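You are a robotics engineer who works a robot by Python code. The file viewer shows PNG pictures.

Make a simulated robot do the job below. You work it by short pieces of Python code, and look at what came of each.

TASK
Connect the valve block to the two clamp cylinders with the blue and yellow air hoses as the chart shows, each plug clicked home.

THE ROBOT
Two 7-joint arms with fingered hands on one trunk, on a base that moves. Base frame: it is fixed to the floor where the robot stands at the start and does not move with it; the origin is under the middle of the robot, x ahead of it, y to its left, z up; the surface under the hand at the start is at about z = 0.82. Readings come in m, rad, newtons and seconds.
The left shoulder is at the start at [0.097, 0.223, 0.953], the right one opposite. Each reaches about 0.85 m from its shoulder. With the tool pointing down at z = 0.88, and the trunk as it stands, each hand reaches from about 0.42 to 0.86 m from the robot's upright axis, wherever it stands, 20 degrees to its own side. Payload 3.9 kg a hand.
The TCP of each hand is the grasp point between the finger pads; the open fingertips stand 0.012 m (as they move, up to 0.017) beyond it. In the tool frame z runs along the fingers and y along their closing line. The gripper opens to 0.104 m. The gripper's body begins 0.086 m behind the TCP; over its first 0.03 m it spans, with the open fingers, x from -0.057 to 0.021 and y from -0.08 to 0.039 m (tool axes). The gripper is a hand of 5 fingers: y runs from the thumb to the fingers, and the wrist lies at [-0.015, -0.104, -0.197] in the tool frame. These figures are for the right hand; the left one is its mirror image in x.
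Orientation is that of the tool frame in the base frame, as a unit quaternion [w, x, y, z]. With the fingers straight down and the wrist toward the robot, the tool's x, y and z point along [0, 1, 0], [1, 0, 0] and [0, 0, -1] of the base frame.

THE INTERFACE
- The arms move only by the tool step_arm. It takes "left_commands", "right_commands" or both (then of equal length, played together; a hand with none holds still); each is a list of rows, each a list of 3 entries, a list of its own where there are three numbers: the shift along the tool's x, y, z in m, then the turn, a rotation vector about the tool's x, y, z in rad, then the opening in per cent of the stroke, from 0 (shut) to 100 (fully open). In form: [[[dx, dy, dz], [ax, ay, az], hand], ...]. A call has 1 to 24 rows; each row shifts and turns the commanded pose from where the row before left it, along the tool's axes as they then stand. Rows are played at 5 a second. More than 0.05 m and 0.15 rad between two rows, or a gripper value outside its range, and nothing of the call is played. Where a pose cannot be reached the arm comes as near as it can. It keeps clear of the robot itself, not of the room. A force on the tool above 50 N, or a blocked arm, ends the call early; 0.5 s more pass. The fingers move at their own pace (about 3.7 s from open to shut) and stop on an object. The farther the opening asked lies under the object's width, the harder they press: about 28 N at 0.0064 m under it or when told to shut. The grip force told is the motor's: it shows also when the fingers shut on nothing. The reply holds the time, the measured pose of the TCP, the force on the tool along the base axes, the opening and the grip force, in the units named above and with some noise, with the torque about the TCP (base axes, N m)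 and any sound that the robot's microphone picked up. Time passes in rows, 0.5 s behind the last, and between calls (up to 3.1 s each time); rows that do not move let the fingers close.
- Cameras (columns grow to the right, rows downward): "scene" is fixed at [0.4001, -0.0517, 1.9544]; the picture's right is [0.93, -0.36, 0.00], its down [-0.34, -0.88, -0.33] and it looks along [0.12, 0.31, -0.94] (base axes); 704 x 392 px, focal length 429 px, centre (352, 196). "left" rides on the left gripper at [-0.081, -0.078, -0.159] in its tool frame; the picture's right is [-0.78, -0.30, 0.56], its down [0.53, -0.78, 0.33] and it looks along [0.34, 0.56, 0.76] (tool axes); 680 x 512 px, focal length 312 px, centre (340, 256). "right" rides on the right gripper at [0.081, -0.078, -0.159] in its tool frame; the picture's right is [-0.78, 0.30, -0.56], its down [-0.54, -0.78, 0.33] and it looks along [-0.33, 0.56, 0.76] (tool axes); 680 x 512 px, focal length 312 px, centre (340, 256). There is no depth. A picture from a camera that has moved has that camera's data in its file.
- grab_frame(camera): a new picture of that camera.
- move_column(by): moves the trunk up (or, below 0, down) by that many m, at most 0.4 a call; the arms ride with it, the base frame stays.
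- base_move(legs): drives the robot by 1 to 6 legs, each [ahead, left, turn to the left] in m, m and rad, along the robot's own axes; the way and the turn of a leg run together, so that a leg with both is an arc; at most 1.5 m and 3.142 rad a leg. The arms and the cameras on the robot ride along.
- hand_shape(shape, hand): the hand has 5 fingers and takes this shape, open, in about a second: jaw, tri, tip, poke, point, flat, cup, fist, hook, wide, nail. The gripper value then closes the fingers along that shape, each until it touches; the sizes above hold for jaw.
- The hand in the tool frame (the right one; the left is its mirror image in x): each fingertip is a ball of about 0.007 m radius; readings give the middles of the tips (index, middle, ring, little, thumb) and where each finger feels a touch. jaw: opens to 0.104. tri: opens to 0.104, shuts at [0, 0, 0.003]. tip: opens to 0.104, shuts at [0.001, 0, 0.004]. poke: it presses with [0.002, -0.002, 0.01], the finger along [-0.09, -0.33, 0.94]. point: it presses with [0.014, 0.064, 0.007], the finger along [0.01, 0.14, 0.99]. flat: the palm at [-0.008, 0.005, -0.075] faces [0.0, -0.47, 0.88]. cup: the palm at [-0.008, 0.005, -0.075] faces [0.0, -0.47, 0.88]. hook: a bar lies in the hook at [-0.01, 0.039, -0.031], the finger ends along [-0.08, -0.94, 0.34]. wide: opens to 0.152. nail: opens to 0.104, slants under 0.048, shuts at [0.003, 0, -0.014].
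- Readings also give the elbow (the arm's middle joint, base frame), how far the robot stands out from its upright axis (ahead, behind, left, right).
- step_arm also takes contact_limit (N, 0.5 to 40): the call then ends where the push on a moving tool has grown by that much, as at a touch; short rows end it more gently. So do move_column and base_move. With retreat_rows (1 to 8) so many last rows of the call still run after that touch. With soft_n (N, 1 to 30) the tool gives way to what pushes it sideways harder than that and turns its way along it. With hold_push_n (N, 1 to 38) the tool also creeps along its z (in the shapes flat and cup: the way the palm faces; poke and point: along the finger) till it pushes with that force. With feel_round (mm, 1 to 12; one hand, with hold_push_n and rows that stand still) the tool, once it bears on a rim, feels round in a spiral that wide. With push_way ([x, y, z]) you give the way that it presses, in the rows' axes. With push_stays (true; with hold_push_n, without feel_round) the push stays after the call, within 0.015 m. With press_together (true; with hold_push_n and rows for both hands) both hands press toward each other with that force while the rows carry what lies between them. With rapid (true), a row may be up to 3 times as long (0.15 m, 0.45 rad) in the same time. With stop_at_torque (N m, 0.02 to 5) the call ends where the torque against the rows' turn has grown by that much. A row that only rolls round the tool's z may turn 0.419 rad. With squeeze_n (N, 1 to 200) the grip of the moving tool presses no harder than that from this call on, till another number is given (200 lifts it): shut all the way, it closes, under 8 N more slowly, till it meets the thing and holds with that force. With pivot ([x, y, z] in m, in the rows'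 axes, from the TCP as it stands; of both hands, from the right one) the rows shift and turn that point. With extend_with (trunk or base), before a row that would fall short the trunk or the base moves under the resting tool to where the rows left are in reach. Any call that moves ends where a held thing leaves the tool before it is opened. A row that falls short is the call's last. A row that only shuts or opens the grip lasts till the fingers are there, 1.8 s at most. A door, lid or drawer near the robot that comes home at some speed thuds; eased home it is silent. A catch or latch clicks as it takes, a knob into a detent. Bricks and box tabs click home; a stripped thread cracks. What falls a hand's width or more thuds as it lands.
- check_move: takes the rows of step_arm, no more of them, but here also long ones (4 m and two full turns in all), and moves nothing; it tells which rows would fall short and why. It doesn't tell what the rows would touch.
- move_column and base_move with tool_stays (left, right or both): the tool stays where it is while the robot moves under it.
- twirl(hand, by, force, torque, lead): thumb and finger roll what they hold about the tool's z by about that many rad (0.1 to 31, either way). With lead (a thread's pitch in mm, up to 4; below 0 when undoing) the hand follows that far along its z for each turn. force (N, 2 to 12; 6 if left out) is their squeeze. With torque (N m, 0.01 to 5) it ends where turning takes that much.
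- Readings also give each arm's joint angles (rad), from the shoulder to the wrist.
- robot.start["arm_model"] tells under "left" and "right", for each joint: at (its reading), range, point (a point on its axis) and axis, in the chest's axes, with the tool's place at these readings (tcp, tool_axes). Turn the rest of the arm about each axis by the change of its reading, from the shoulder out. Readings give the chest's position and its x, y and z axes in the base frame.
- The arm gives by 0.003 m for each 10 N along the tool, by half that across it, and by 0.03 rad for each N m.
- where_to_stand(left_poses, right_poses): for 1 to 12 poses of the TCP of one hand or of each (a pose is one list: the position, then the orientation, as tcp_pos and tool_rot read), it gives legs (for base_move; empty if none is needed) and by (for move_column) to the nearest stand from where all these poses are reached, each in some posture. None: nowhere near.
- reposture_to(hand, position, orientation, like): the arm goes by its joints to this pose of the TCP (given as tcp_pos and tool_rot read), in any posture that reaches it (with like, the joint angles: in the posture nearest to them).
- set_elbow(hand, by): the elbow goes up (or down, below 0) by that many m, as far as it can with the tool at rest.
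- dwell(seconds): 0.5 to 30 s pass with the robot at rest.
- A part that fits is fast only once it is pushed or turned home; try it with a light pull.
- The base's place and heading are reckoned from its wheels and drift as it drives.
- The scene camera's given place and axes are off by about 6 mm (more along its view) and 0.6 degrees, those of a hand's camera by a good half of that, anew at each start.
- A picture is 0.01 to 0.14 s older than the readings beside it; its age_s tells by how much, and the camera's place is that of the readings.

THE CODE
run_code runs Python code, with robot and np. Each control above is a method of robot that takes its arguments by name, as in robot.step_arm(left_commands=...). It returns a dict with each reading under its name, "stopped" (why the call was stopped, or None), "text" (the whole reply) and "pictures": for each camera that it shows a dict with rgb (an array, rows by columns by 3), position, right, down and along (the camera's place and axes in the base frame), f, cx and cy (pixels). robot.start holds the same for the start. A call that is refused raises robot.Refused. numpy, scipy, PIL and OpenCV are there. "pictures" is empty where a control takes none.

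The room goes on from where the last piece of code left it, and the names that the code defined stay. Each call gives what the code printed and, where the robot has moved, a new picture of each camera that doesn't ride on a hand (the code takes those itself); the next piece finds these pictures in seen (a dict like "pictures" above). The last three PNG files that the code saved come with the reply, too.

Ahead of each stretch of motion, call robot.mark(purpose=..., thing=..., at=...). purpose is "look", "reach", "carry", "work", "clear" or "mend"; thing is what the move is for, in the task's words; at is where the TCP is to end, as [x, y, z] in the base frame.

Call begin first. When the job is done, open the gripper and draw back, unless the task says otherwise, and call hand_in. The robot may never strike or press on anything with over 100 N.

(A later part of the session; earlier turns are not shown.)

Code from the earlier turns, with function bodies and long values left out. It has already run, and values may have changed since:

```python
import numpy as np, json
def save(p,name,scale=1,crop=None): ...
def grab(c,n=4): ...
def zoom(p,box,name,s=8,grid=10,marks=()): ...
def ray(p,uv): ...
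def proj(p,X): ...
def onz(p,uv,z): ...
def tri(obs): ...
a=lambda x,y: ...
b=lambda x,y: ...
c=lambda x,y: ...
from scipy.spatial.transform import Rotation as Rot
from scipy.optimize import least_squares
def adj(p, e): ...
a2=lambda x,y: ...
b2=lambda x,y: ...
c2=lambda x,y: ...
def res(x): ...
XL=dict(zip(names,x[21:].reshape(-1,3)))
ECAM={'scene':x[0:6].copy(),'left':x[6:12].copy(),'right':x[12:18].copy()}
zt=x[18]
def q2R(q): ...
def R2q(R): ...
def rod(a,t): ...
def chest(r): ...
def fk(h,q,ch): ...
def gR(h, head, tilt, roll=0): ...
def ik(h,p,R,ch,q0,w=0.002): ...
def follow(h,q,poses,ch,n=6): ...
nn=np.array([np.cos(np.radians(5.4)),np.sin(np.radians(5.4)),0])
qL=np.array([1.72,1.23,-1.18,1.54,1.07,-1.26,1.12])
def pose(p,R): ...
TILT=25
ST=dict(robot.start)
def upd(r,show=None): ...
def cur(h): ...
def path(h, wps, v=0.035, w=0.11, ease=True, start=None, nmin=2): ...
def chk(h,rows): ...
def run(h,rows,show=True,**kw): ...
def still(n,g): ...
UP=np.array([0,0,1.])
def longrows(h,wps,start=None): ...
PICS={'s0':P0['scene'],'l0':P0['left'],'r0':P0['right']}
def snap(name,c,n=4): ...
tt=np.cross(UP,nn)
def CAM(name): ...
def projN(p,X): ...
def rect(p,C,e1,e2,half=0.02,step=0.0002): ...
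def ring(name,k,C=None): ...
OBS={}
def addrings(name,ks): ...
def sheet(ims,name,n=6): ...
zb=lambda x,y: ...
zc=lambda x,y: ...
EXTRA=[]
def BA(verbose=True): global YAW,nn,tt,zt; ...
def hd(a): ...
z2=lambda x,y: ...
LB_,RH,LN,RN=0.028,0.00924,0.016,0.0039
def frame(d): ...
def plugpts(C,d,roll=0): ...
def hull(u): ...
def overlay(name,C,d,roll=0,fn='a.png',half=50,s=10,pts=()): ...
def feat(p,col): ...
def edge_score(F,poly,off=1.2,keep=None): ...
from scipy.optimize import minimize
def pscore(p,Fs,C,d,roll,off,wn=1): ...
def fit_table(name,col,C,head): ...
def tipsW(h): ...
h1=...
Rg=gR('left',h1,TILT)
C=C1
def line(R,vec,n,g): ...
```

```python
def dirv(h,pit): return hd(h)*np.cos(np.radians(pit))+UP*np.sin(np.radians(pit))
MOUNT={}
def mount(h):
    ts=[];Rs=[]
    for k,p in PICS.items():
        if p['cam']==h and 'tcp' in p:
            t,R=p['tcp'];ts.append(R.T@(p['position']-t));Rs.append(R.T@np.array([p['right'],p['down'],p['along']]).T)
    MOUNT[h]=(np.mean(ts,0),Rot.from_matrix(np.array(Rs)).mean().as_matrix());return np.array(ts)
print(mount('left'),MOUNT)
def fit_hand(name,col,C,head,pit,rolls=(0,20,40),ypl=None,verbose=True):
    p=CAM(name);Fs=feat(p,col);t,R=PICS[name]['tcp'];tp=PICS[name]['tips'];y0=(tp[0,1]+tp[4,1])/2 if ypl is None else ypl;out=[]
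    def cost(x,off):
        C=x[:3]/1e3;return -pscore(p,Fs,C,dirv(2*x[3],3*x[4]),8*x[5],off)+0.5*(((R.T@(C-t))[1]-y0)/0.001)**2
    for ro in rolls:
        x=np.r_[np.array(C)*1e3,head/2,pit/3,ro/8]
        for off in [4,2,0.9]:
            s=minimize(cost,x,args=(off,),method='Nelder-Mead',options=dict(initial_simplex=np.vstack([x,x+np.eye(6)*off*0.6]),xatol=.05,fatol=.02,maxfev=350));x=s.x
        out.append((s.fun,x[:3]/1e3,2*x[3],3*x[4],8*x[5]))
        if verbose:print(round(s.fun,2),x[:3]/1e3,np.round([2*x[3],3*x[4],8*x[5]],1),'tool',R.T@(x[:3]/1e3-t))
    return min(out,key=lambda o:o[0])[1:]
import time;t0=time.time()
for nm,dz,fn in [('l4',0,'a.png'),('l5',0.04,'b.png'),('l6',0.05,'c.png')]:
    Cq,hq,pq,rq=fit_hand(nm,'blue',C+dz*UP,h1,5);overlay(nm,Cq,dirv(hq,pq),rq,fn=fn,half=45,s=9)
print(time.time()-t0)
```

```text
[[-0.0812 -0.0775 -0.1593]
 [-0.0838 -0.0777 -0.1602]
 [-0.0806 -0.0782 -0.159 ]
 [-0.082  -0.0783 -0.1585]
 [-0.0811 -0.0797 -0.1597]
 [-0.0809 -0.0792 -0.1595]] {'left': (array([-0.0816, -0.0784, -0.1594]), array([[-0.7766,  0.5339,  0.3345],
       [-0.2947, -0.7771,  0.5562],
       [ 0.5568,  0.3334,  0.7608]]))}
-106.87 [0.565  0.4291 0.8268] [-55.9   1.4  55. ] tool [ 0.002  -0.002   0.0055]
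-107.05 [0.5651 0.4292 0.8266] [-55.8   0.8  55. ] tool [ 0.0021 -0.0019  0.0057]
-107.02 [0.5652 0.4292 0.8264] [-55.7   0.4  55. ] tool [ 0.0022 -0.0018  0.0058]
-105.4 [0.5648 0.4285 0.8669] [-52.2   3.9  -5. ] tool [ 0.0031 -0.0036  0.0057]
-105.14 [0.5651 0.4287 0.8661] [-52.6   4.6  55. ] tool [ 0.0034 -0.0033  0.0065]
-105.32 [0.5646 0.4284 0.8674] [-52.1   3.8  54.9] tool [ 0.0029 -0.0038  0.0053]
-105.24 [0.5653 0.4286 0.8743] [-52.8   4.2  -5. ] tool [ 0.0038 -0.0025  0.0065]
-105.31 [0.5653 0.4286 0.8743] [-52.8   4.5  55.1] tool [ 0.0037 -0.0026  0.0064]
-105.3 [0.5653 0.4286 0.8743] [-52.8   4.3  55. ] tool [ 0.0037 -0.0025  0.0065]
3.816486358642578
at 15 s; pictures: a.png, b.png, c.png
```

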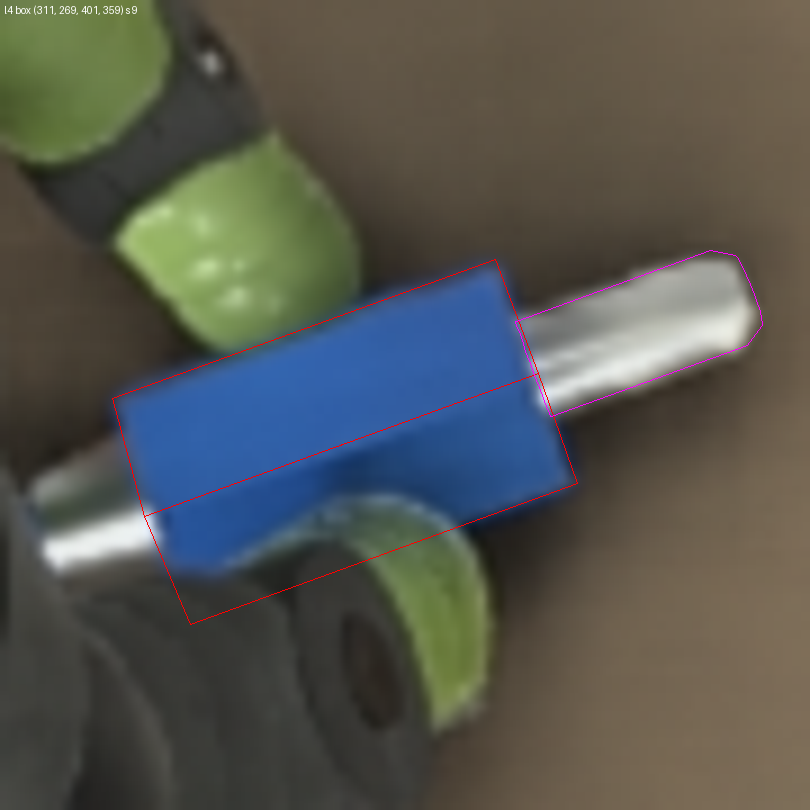

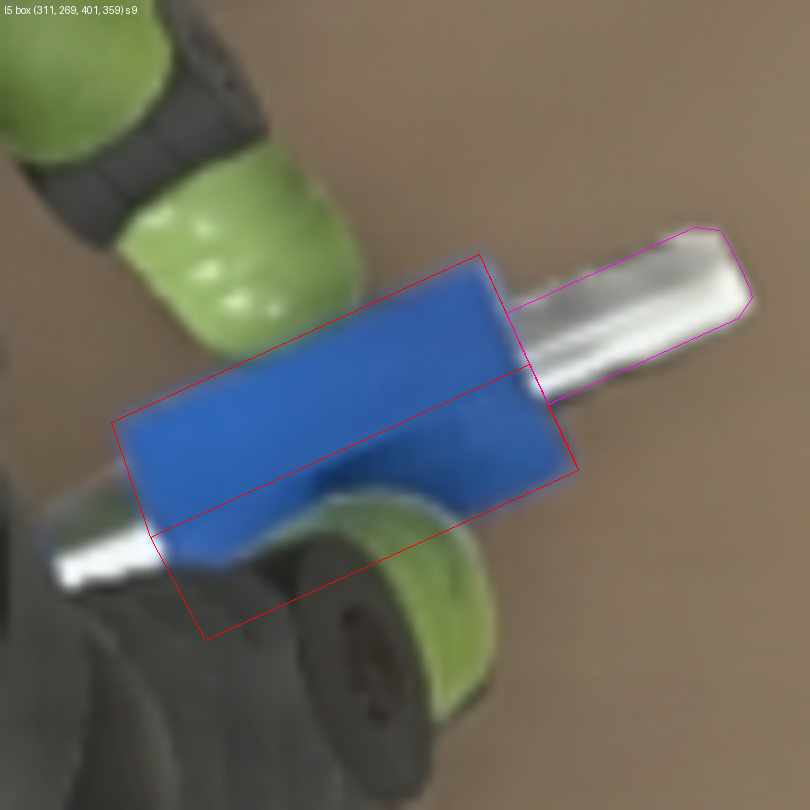

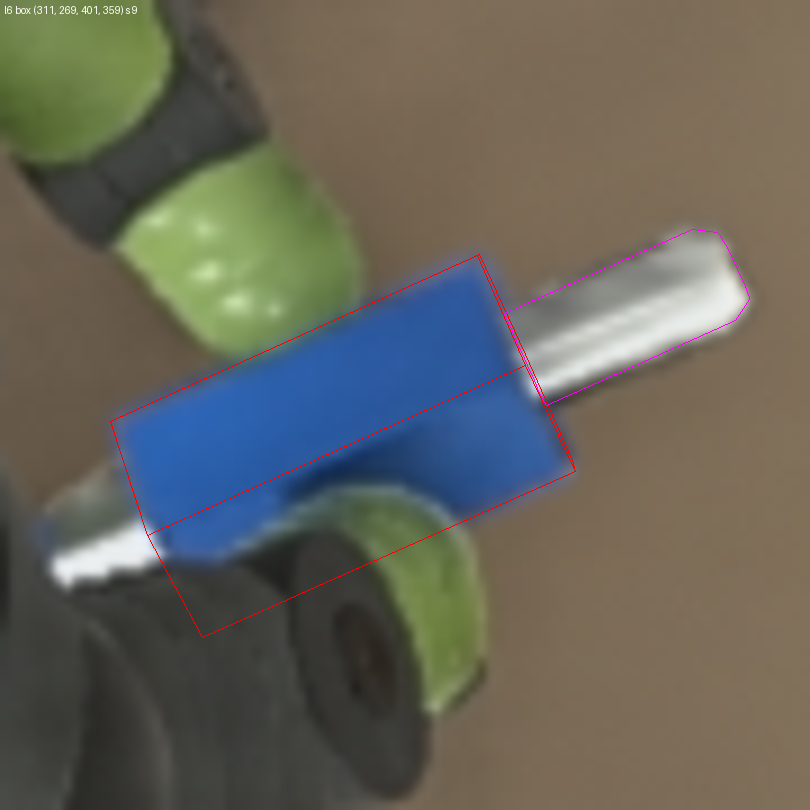

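```python
def align(R,dt,n):
    d=R@dt;ax=np.cross(d,n);s=np.linalg.norm(ax)
    return rod(ax/s,np.arctan2(s,d@n))@R if s>1e-9 else R
t,R=PICS['l6']['tcp'];ct=R.T@(Cq-t);dt=R.T@dirv(hq,pq)
def inspose(h,port,ct,dt,gap,roll):
    R=align(gR(h,YAW,TILT,roll),dt,nn);return XL[port]-nn*(gap+LN+LB_/2)-R@ct,R
pi,Ri=inspose('left','3',ct,dt,0.025,-30)
p0,R0=cur('left')
def slerp(R0,R1,u): return Rot.from_rotvec(Rot.from_matrix(R1@R0.T).as_rotvec()*u).as_matrix()@R0
rows=path('left',[(0.35*p0+0.65*pi-0.02*nn+0.02*UP,slerp(R0,Ri,0.65),0),(pi,Ri,0)],v=0.022,w=0.09)
print(len(rows),pi,chk('left',rows))
r=run('left',rows)
snap('l7','left');snap('r7','right');save(PICS['l7'],'l.png',2);zoom(PICS['r7'],(100,20,340,240),'r.png',5)
```

```text
16 [0.696  0.1776 0.8832] every row is in reach
left fingertips at the last pose, as now bent (base frame): [[0.697, 0.186, 0.876], [0.666, 0.197, 0.925], [0.648, 0.195, 0.928], [0.635, 0.193, 0.929], [0.697, 0.164, 0.889]]
time: 16.7
left_tcp_pos: [0.6146, 0.2975, 0.9043]
left_tool_rot: [0.199, 0.187, 0.944, -0.183]
left_force: [-0.7, 0.6, -0.2]
left_ft_torque: [0.03, 0.02, 0.02]
left_width: 0.0047
left_grip_force: 0.1
left_shape: tip
left_fingertips: [[-0.0008, 0.0067, 0.0044], [0.0081, -0.0039, -0.0478], [0.0242, -0.0067, -0.0563], [0.0361, -0.0081, -0.0617], [0.0009, -0.0111, 0.0031]]
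left_joint angles: [1.92, 0.979, -1.15, 1.791, 1.162, -1.745, 2.011]
left_elbow: [0.2944, 0.4846, 0.9685]
left joints allow a turn about the tool's z of: [4.363, -1.745]
trunk travel left (down, up): [-0.093, 0.299]
robot x, y, heading: [0.0005, 0.0001, -0.004]
stands out: [0.63, 0.447, 0.561, 0.314]
chest position: [0.0633, 0.0016, 0.9633]
chest axes: [[0.9498, -0.0003, -0.3128], [0.0, 1.0, -0.001], [0.3128, 0.0009, 0.9498]]
heard: thud
stopped in row 8 (left hand): the held thing left the tool; the commanded pose is now the measured one
at 17 s; pictures: scene, l.png, r.png
```

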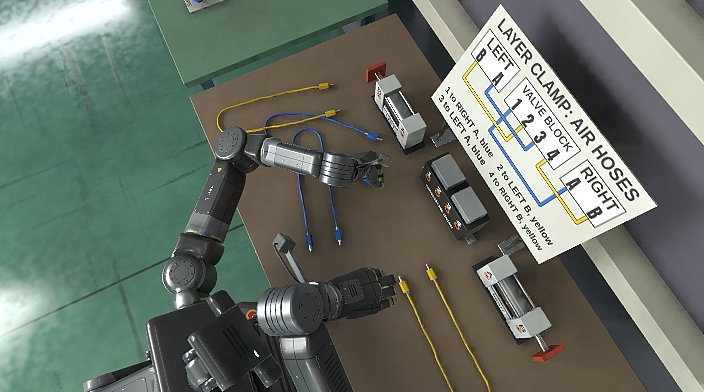

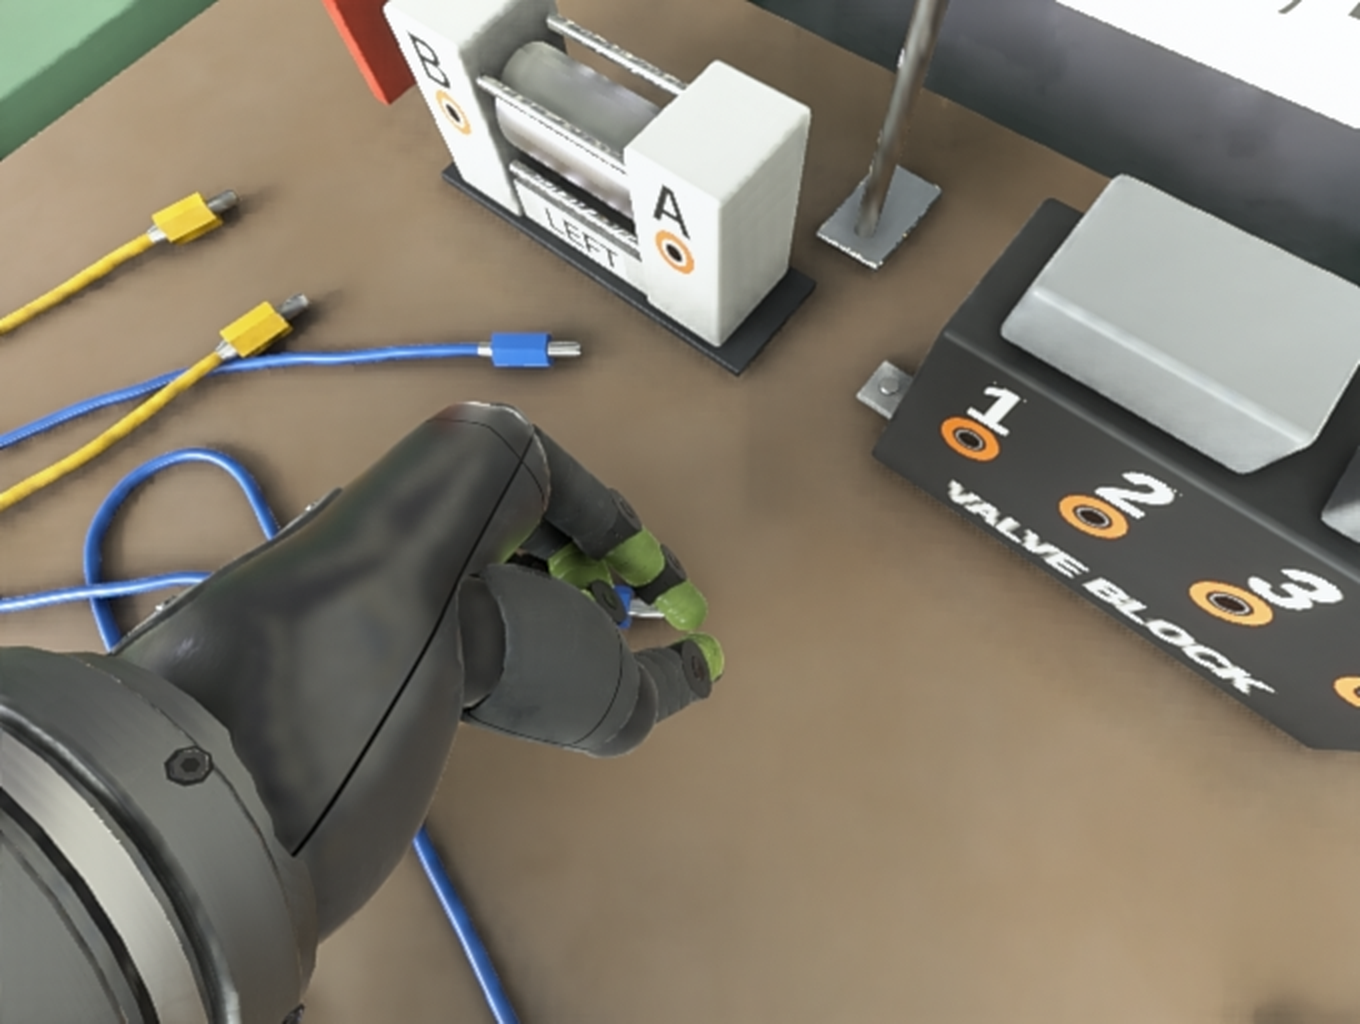

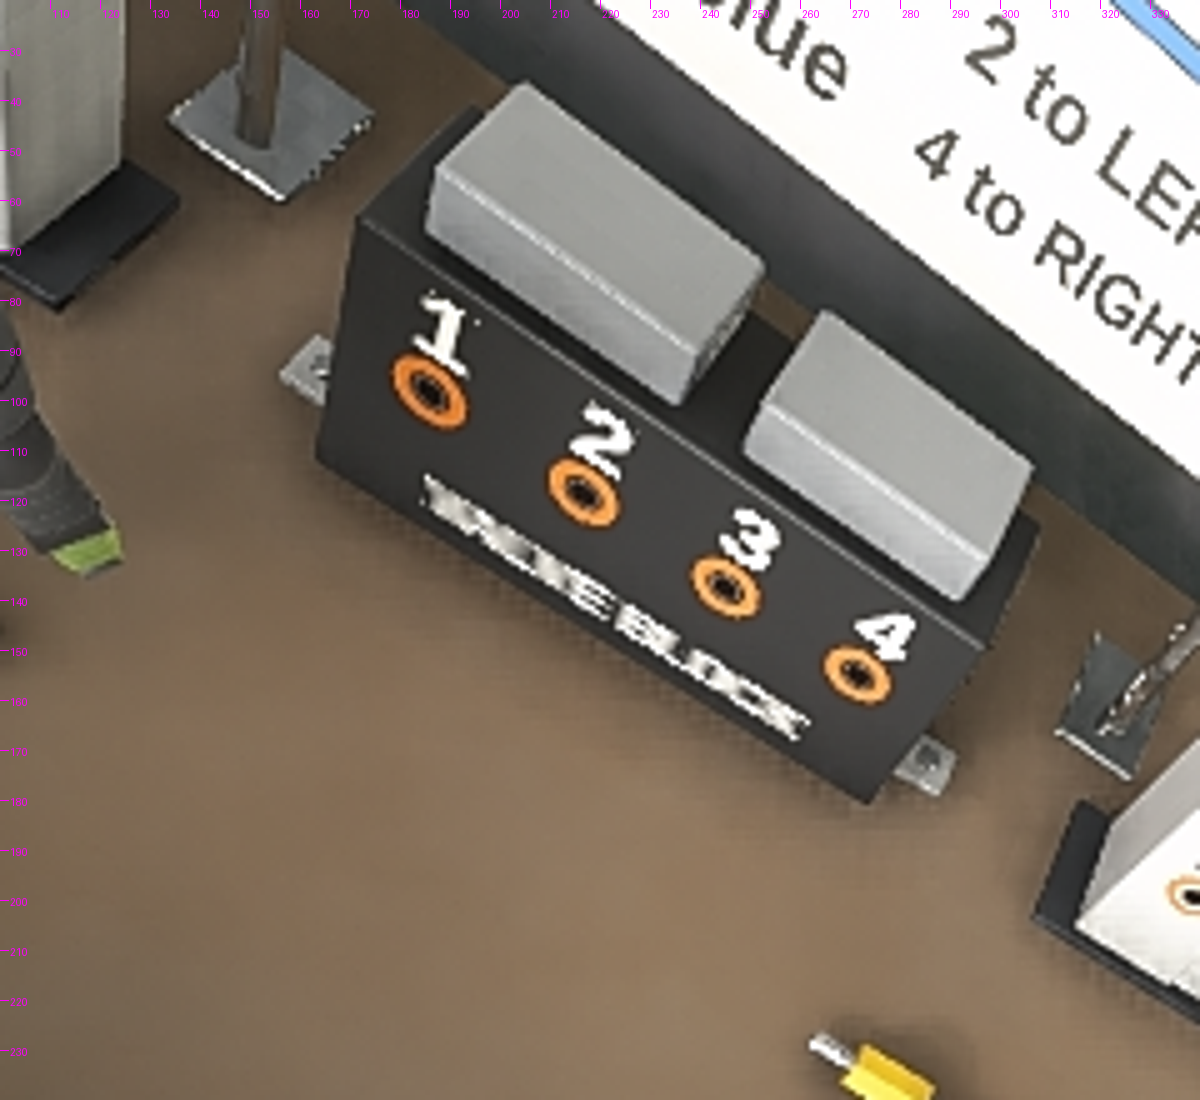

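```python
for k in ['l0','l1','l2','l5','l7','r0']: PICS[k]['loose']=1.6
ims=addrings('l5',['LB','LA','1'])+addrings('l7',['LB','LA','1','2','3'])
OBS[('l7','lc_base')]=np.array([739/2,375/2]);OBS[('l7','vb_bl')]=np.array([873/2,455/2])
EXTRA.append(lambda X,z:(z-0.8205)/0.0006)
BA()
snap('s7','scene',8)
p=dict(PICS['s7']);p['rgb']=(255*(p['rgb']/255.)**0.55).astype(np.uint8);zoom(p,(130,250,350,392),'a.png',6)
save(PICS['r7'],'r.png',2)
def chest_at(x,y,th):
    Rz=rod(UP,np.radians(th));c=chest(ST);return np.array([x,y,0])+Rz@c[0],Rz@c[1]
TILT=4
for st in [(0,0,0),(0.06,0.0,0)]:
    print(st)
    follow('left',qL,[(k,XL[k]-0.02*nn,gR('left',YAW,TILT,-ro)) for k,ro in [('LB',5),('LA',20),('1',30),('2',30),('3',30),('RA',40)]],chest_at(*st),3)
```

```text
l5 LB [261.0934 140.2374] pred diff [-0.9696  1.4811]
l5 LA [410.5603 137.4841] pred diff [-1.0809  1.7848]
l5 1 [617.8946 133.5652] pred diff [-1.3349  1.8995]
l7 LB [227.0996  56.4763] pred diff [-0.0896  3.834 ]
l7 LA [337.4428 126.4005] pred diff [0.0512 4.461 ]
l7 1 [484.684  219.6517] pred diff [-0.1907  4.7449]
l7 2 [546.1064 258.4148] pred diff [-0.1643  4.9184]
l7 3 [614.5665 301.6852] pred diff [-0.2136  5.1403]
cost 20.2 n 130 g [0.8205 0.8791 0.8286 0.0961 0.7637] sd [0.0006 0.001  0.001  0.0035 0.0019] yaw 5.504195708119601
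scene [-0.0013  0.0013  0.0027 -0.0001 -0.0027 -0.0019] [0.0043 0.0041 0.004  0.0036 0.0038 0.0036]
left [ 0.0017  0.0002 -0.0025  0.001  -0.0056  0.0036] [0.0016 0.0014 0.0014 0.0026 0.0025 0.0028]
right [-0.0012 -0.0002 -0.0026  0.0017 -0.0031 -0.0031] [0.0022 0.0021 0.002  0.0036 0.0034 0.003 ]
LB [0.7136 0.5563 0.8792] 0.4853
LA [0.727  0.4175 0.8791] 0.3459
1 [0.7408 0.2734 0.8791] 0.2011
2 [0.7456 0.2238 0.8791] 0.1513
3 [0.7504 0.1741 0.8791] 0.1013
4 [0.7553 0.1243 0.8791] 0.0513
RA [ 0.7692 -0.0201  0.8791] -0.0938
RB [ 0.7825 -0.1585  0.8791] -0.2328
(0, 0, 0)
LB [ 2.1   0.45 -1.37  0.14  0.77 -1.58  1.3 ] err 0.0032 0.008 elb [0.4  0.35 1.02] wr [0.67 0.46 1.08]
LA [ 2.15  0.5  -1.64  0.5   1.33 -1.76  1.64] err 0.0000 0.000 elb [0.39 0.36 1.03] wr [0.68 0.38 1.1 ]
1 [ 2.17  0.38 -1.69  0.62  1.59 -1.76  1.92] err 0.0000 0.000 elb [0.4  0.33 1.04] wr [0.69 0.28 1.1 ]
2 [ 2.16  0.29 -1.68  0.59  1.61 -1.77  1.98] err 0.0000 0.000 elb [0.41 0.3  1.04] wr [0.7  0.23 1.1 ]
3 [ 2.15  0.16 -1.64  0.49  1.58 -1.78  2.01] err 0.0000 0.000 elb [0.42 0.26 1.03] wr [0.7  0.18 1.1 ]
RA [ 2.09 -0.25 -1.2   0.13  1.29 -1.68  2.1 ] err 0.0213 0.053 elb [0.4  0.12 1.02] wr [0.69 0.03 1.09]
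(0.06, 0.0, 0)
LB [ 2.2   0.87 -1.7   0.92  1.09 -1.77  1.62] err 0.0000 0.000 elb [0.38 0.46 1.02] wr [0.67 0.47 1.08]
LA [ 2.28  0.78 -1.81  1.06  1.48 -1.79  1.9 ] err 0.0000 0.000 elb [0.39 0.44 1.04] wr [0.68 0.38 1.1 ]
1 [ 2.27  0.62 -1.78  1.12  1.71 -1.74  2.17] err 0.0000 0.000 elb [0.42 0.4  1.05] wr [0.69 0.28 1.1 ]
2 [ 2.27  0.53 -1.79  1.11  1.74 -1.73  2.25] err 0.0000 0.000 elb [0.43 0.37 1.06] wr [0.7  0.23 1.1 ]
3 [ 2.26  0.42 -1.79  1.07  1.77 -1.72  2.32] err 0.0000 0.000 elb [0.45 0.34 1.06] wr [0.7  0.18 1.1 ]
RA [ 2.15 -0.02 -1.59  0.66  1.75 -1.68  2.41] err 0.0000 0.000 elb [0.48 0.2  1.04] wr [0.72 0.02 1.1 ]
at 17 s; pictures: a.png, r.png
```

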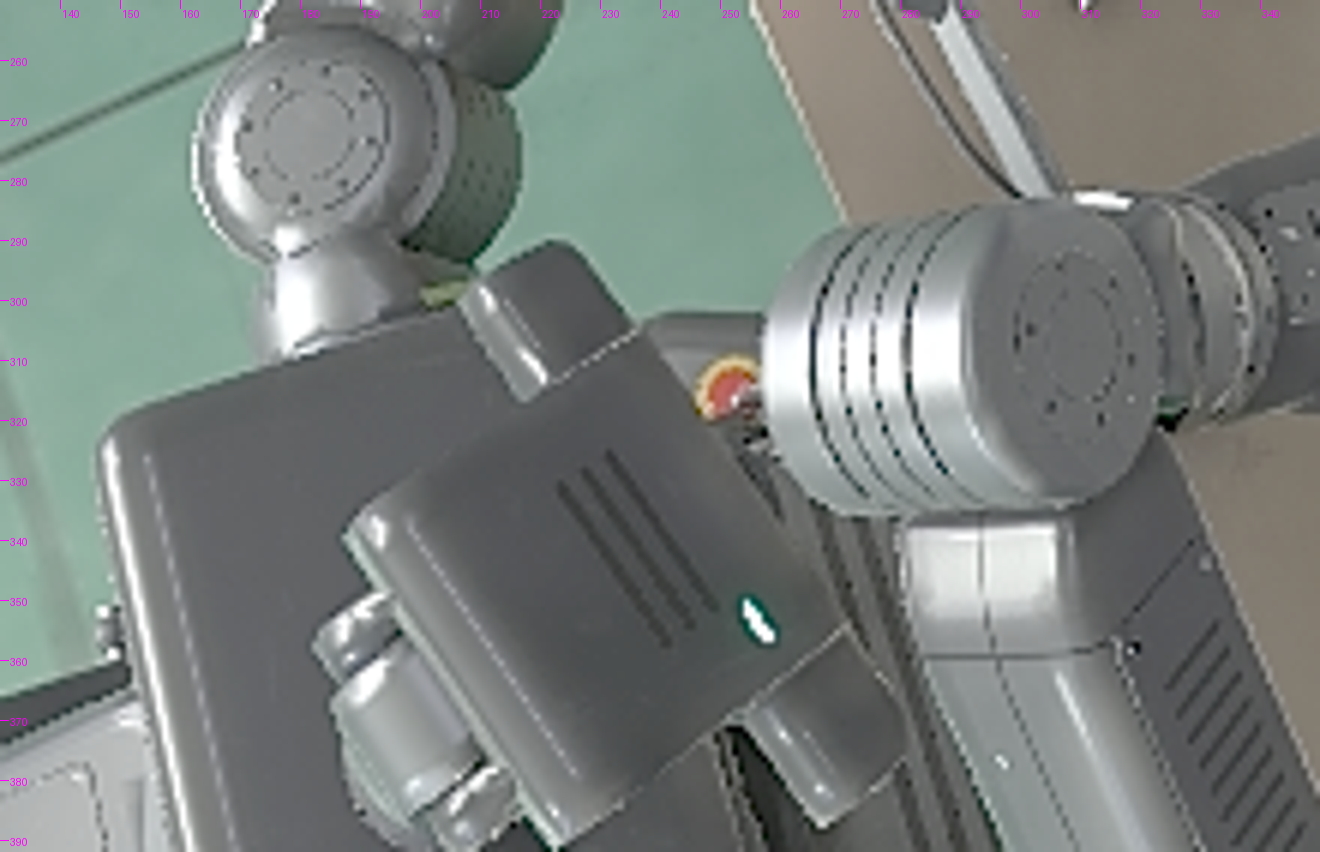

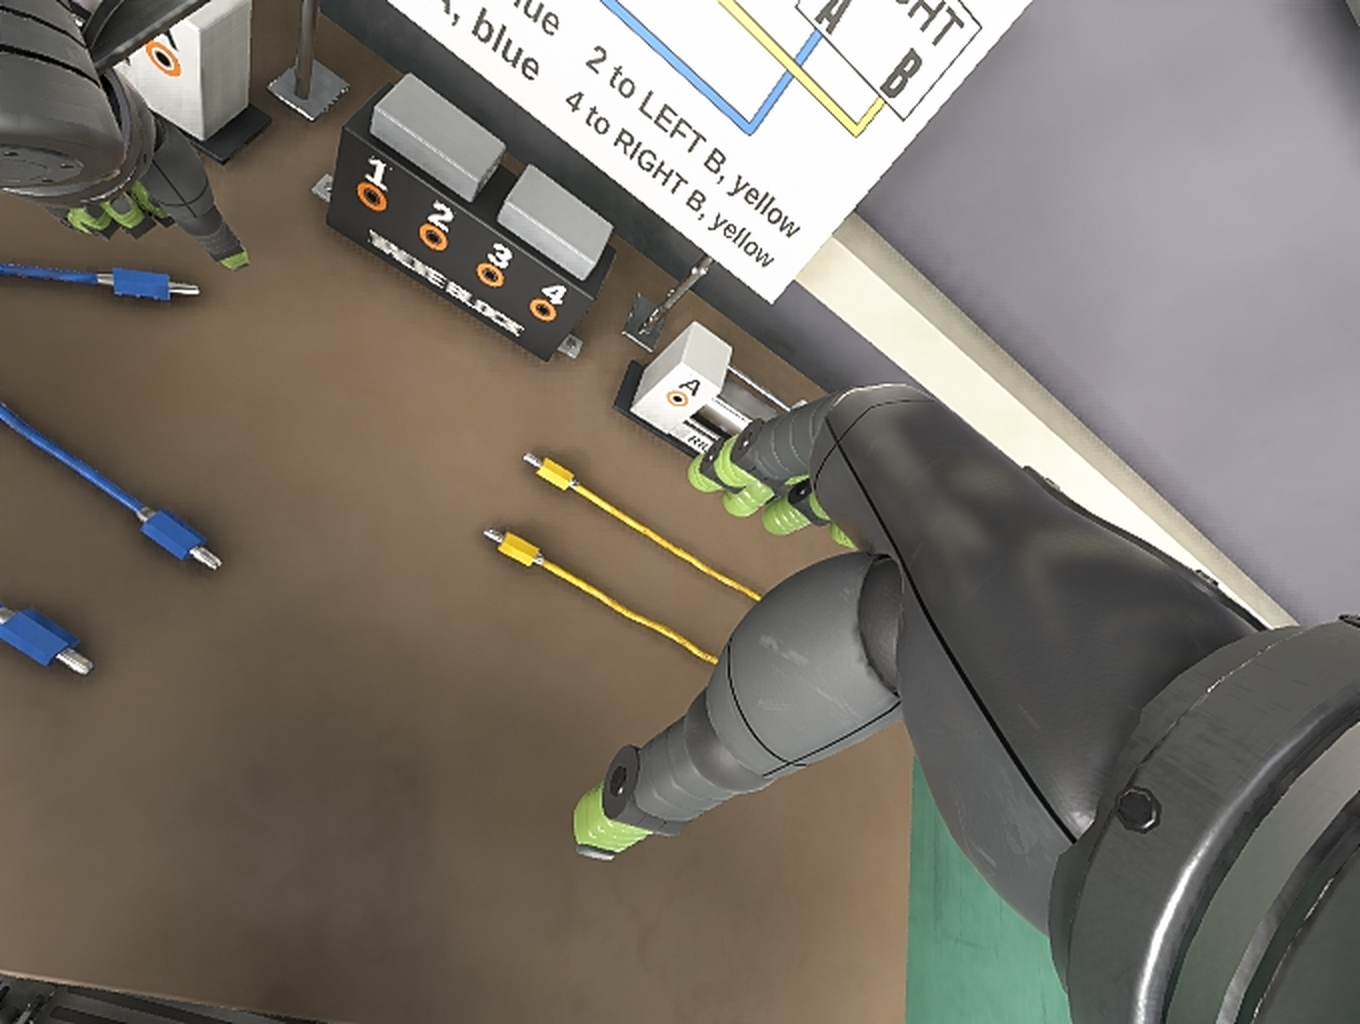

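```python
o,d=ray(CAM('s0'),(501,4));print('chart top',o+d*((XL['ch_bl']-o)@tt)/(d@tt),XL['ch_bl'])
A,B=onz(CAM('r7'),(112/2,281/2),zt+.008),onz(CAM('r7'),(199/2,291/2),zt+.008)
C,h1=fit_table('r7','blue',A+0.014*(B-A)/np.linalg.norm(B-A),np.degrees(np.arctan2(*(B-A)[1::-1])));print(C,h1)
overlay('r7',C,hd(h1),half=40,s=9)
robot.mark(purpose='mend',thing='blue air hose plug',at=[float(v) for v in C])
r=upd(robot.base_move(legs=[[0.06,0,0]],tool_stays='left'),'left')
save(snap('l8','left'),'l.png',2);save(snap('r8','right'),'r.png',2)
```

```text
chart top [0.9314 0.4673 1.2351] [0.817  0.4563 0.9593]
[0.5996 0.3426 0.8285] -50.27235906359819
time: 19.0
left_tcp_pos: [0.6105, 0.2988, 0.9036]
left_tool_rot: [0.199, 0.188, 0.944, -0.183]
left_force: [0.5, 0.5, -0.7]
left_ft_torque: [0.0, 0.02, 0.02]
left_width: 0.0
left_grip_force: 3.2
left_shape: tip
left_fingertips: [[-0.0011, 0.003, 0.0045], [0.0079, -0.0031, -0.0534], [0.0252, -0.0057, -0.0612], [0.0357, -0.0069, -0.0674], [0.0012, -0.0085, 0.0017]]
left_joint angles: [1.901, 1.1, -1.094, 2.016, 1.237, -1.806, 2.105]
left_elbow: [0.3199, 0.5065, 0.9674]
trunk travel left (down, up): [-0.093, 0.299]
robot x, y, heading: [0.0547, -0.0019, 0.005]
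stands out: [0.568, 0.448, 0.584, 0.313]
chest position: [0.1212, 0.0016, 0.9652]
chest axes: [[0.9499, 0.0011, -0.3124], [-0.0017, 1.0, -0.0017], [0.3124, 0.0022, 0.9499]]
at 19 s; pictures: scene, a.png, l.png, r.png
```

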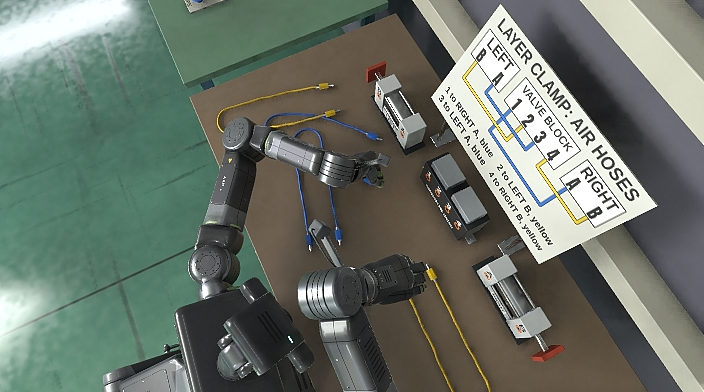

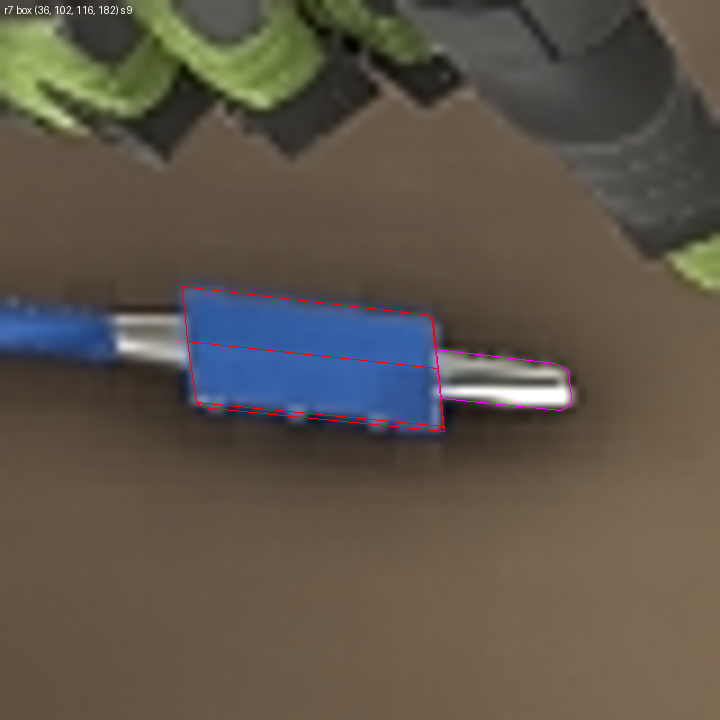

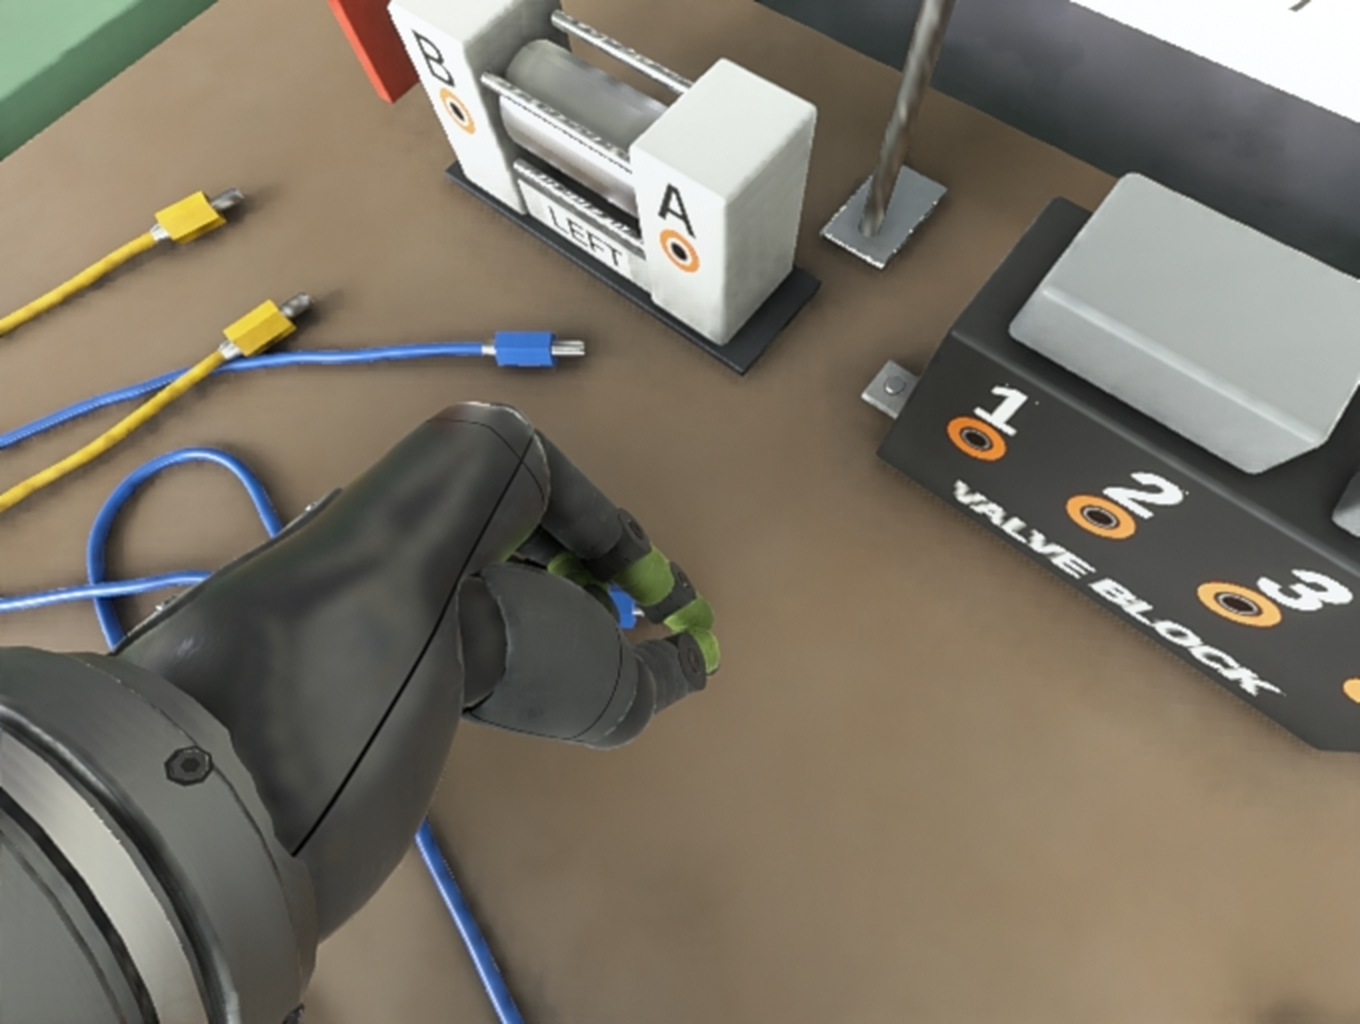

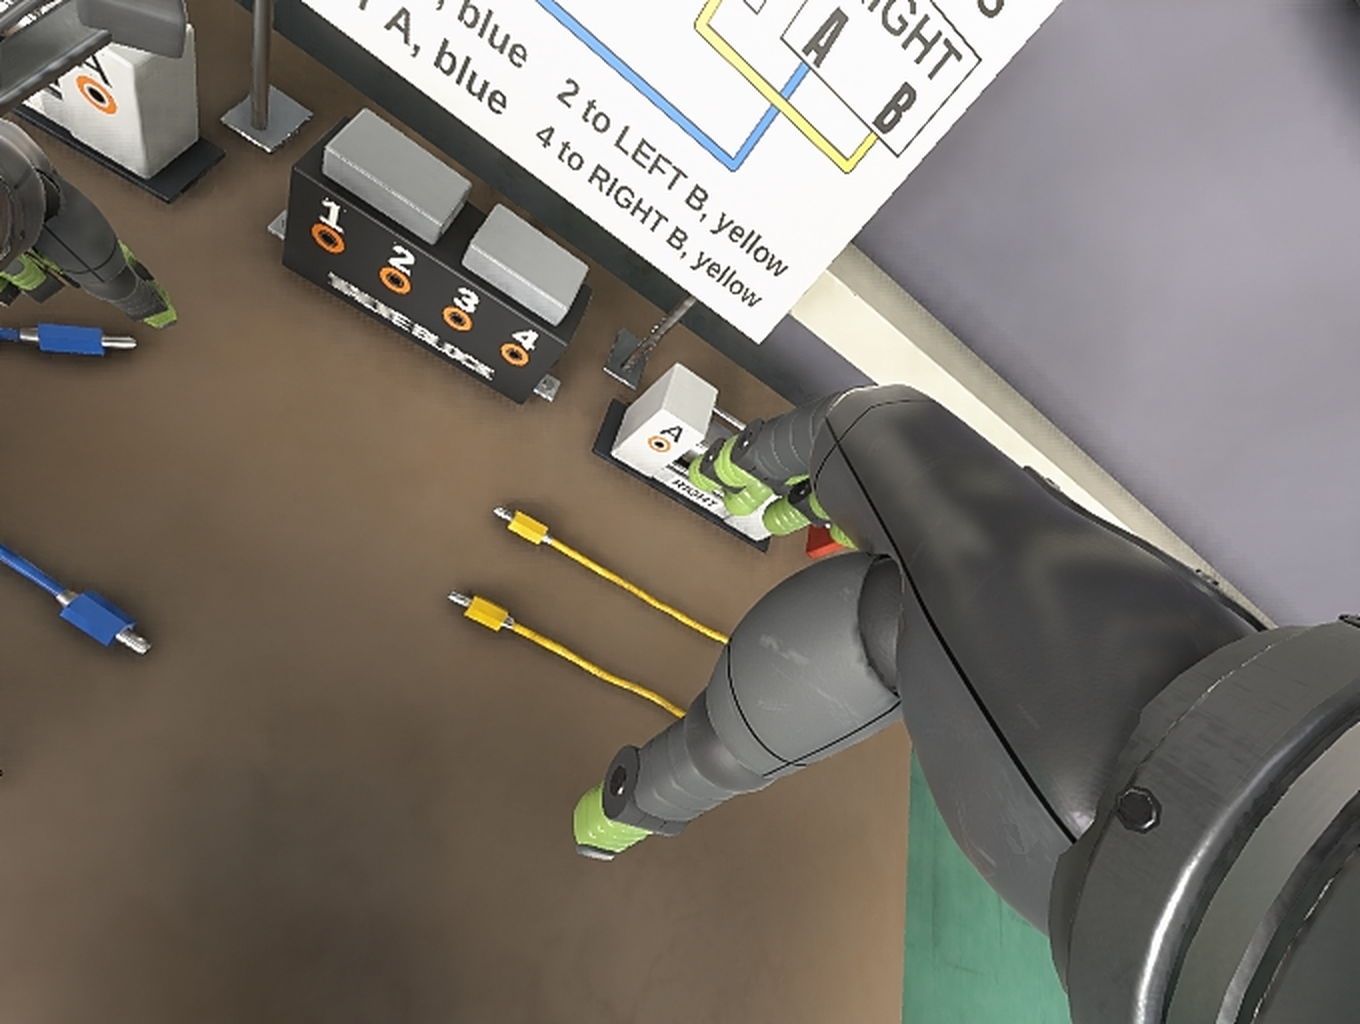

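```python
SCN=[np.eye(3),np.zeros(3)]
def xf(p,Rz,d):
    q=dict(p);q['position']=Rz@p['position']+d
    for k in('right','down','along'):q[k]=Rz@p[k]
    if 'tcp' in p:q['tcp']=(Rz@p['tcp'][0]+d,Rz@p['tcp'][1])
    return q
def snap(name,c,n=4):
    p=grab(c,n);p['cam']=c
    if c!='scene': p['tcp']=cur(c);p['tips']=np.array(ST[c+'_fingertips'])
    else: p=xf(p,*SCN)
    PICS[name]=p;return p
def restand(new):
    global nn,tt,YAW
    c0=np.array([0.05,0,0])
    def T(x): Rz=rod(UP,x[2]);return Rz,c0-Rz@c0+np.array([x[0],x[1],0])
    def res(x):
        Rz,d=T(x);r=[x[0]/.01,x[1]/.01,x[2]/.01]
        for i,n in enumerate(new):
            e=x[3+6*i:9+6*i];p=adj(PICS[n],ECAM[PICS[n]['cam']]+e);r+=list(e/np.array([.0008]*3+[.002]*3))
            for (m,k),uv in OBS.items():
                if m==n:r+=list((proj(p,Rz@XL[k]+d)-uv)/0.3)
        return r
    s=least_squares(res,np.zeros(3+6*len(new)),x_scale=.001);Rz,d=T(s.x);print('restand',s.x[:3],s.cost)
    for k in XL:XL[k]=Rz@XL[k]+d
    for n in PICS:
        if n not in new:PICS[n]=xf(PICS[n],Rz,d)
    SCN[0],SCN[1]=Rz@SCN[0],Rz@SCN[1]+d;nn,tt=Rz@nn,Rz@tt;YAW+=np.degrees(s.x[2])
    return Rz,d,np.degrees(s.x[2])
addrings('l8',['LB','LA','1','2','3']);addrings('r8',['LA','1','2','3','4','RA'])
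Rz,d,da=restand(['l8','r8']);C=Rz@C+d;h1+=da;print(C,h1)
TILT=3;BACK=0.0045
def gpose(h,C,head):
    R=gR(h,head,TILT);return C-BACK*hd(head)-R@np.array([0,-0.0015,0.003]),R
tg,Rg=gpose('left',C,h1)
rows=path('left',[(tg+0.022*UP,Rg,34)],v=0.012,w=0.07);print(len(rows),chk('left',rows))
r=run('left',rows)
snap('l9','left');C1,h2=fit_table('l9','blue',C,h1);print(C1,h2);overlay('l9',C1,hd(h2),half=60,s=9,pts=tipsW('left')[[0,4]]);save(PICS['l9'],'l.png',2)
```

```text
l8 LB [229.2688  55.6401] pred diff [-0.5643  3.2747]
l8 LA [339.8036 125.7271] pred diff [-0.9418  3.8087]
l8 1 [487.9232 219.5383] pred diff [-0.9285  4.5955]
l8 2 [549.7899 258.4946] pred diff [-0.7338  4.9588]
l8 3 [619.0099 302.1849] pred diff [-0.2468  5.6165]
r8 LA [48.5644 47.6754] pred diff [1.4508 0.8976]
r8 1 [164.0997 119.4234] pred diff [0.8935 0.6448]
r8 2 [197.5935 140.2695] pred diff [0.7171 0.6691]
r8 3 [228.7327 159.4938] pred diff [0.7564 0.6505]
r8 4 [257.3787 177.3827] pred diff [0.5831 0.7206]
r8 RA [329.6073 222.1172] pred diff [0.3765 0.6213]
restand [-0.0023 -0.0002 -0.0015] 3.763148617280193
[0.5978 0.3415 0.8285] -50.36005058458217
12 every row is in reach
left fingertips at the last pose, as now bent (base frame): [[0.6, 0.346, 0.85], [0.587, 0.353, 0.907], [0.574, 0.364, 0.913], [0.566, 0.372, 0.919], [0.589, 0.342, 0.852]]
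time: 21.8
left_tcp_pos: [0.5959, 0.3467, 0.8535]
left_tool_rot: [0.024, 0.426, 0.904, -0.011]
left_force: [0.3, 0.4, 0.1]
left_ft_torque: [0.0, 0.02, -0.03]
left_width: 0.0353
left_grip_force: 0.0
left_shape: tip
left_fingertips: [[-0.0005, 0.0241, 0.0042], [0.0082, -0.0034, -0.0487], [0.025, -0.0066, -0.0557], [0.0359, -0.0079, -0.0627], [0.0, -0.0262, 0.0032]]
left_joint angles: [1.874, 1.148, -1.218, 2.049, 1.059, -1.798, 1.449]
left_elbow: [0.3047, 0.5171, 0.9588]
left joints allow a turn about the tool's z of: [4.014, -1.92]
trunk travel left (down, up): [-0.093, 0.299]
robot x, y, heading: [0.0548, -0.0019, 0.005]
stands out: [0.582, 0.448, 0.589, 0.313]
chest position: [0.1209, 0.0017, 0.9652]
chest axes: [[0.9501, 0.0011, -0.3121], [-0.0017, 1.0, -0.0018], [0.3121, 0.0022, 0.9501]]
[0.5971 0.3415 0.8285] -51.20145854610628
at 22 s; pictures: scene, a.png, l.png
```

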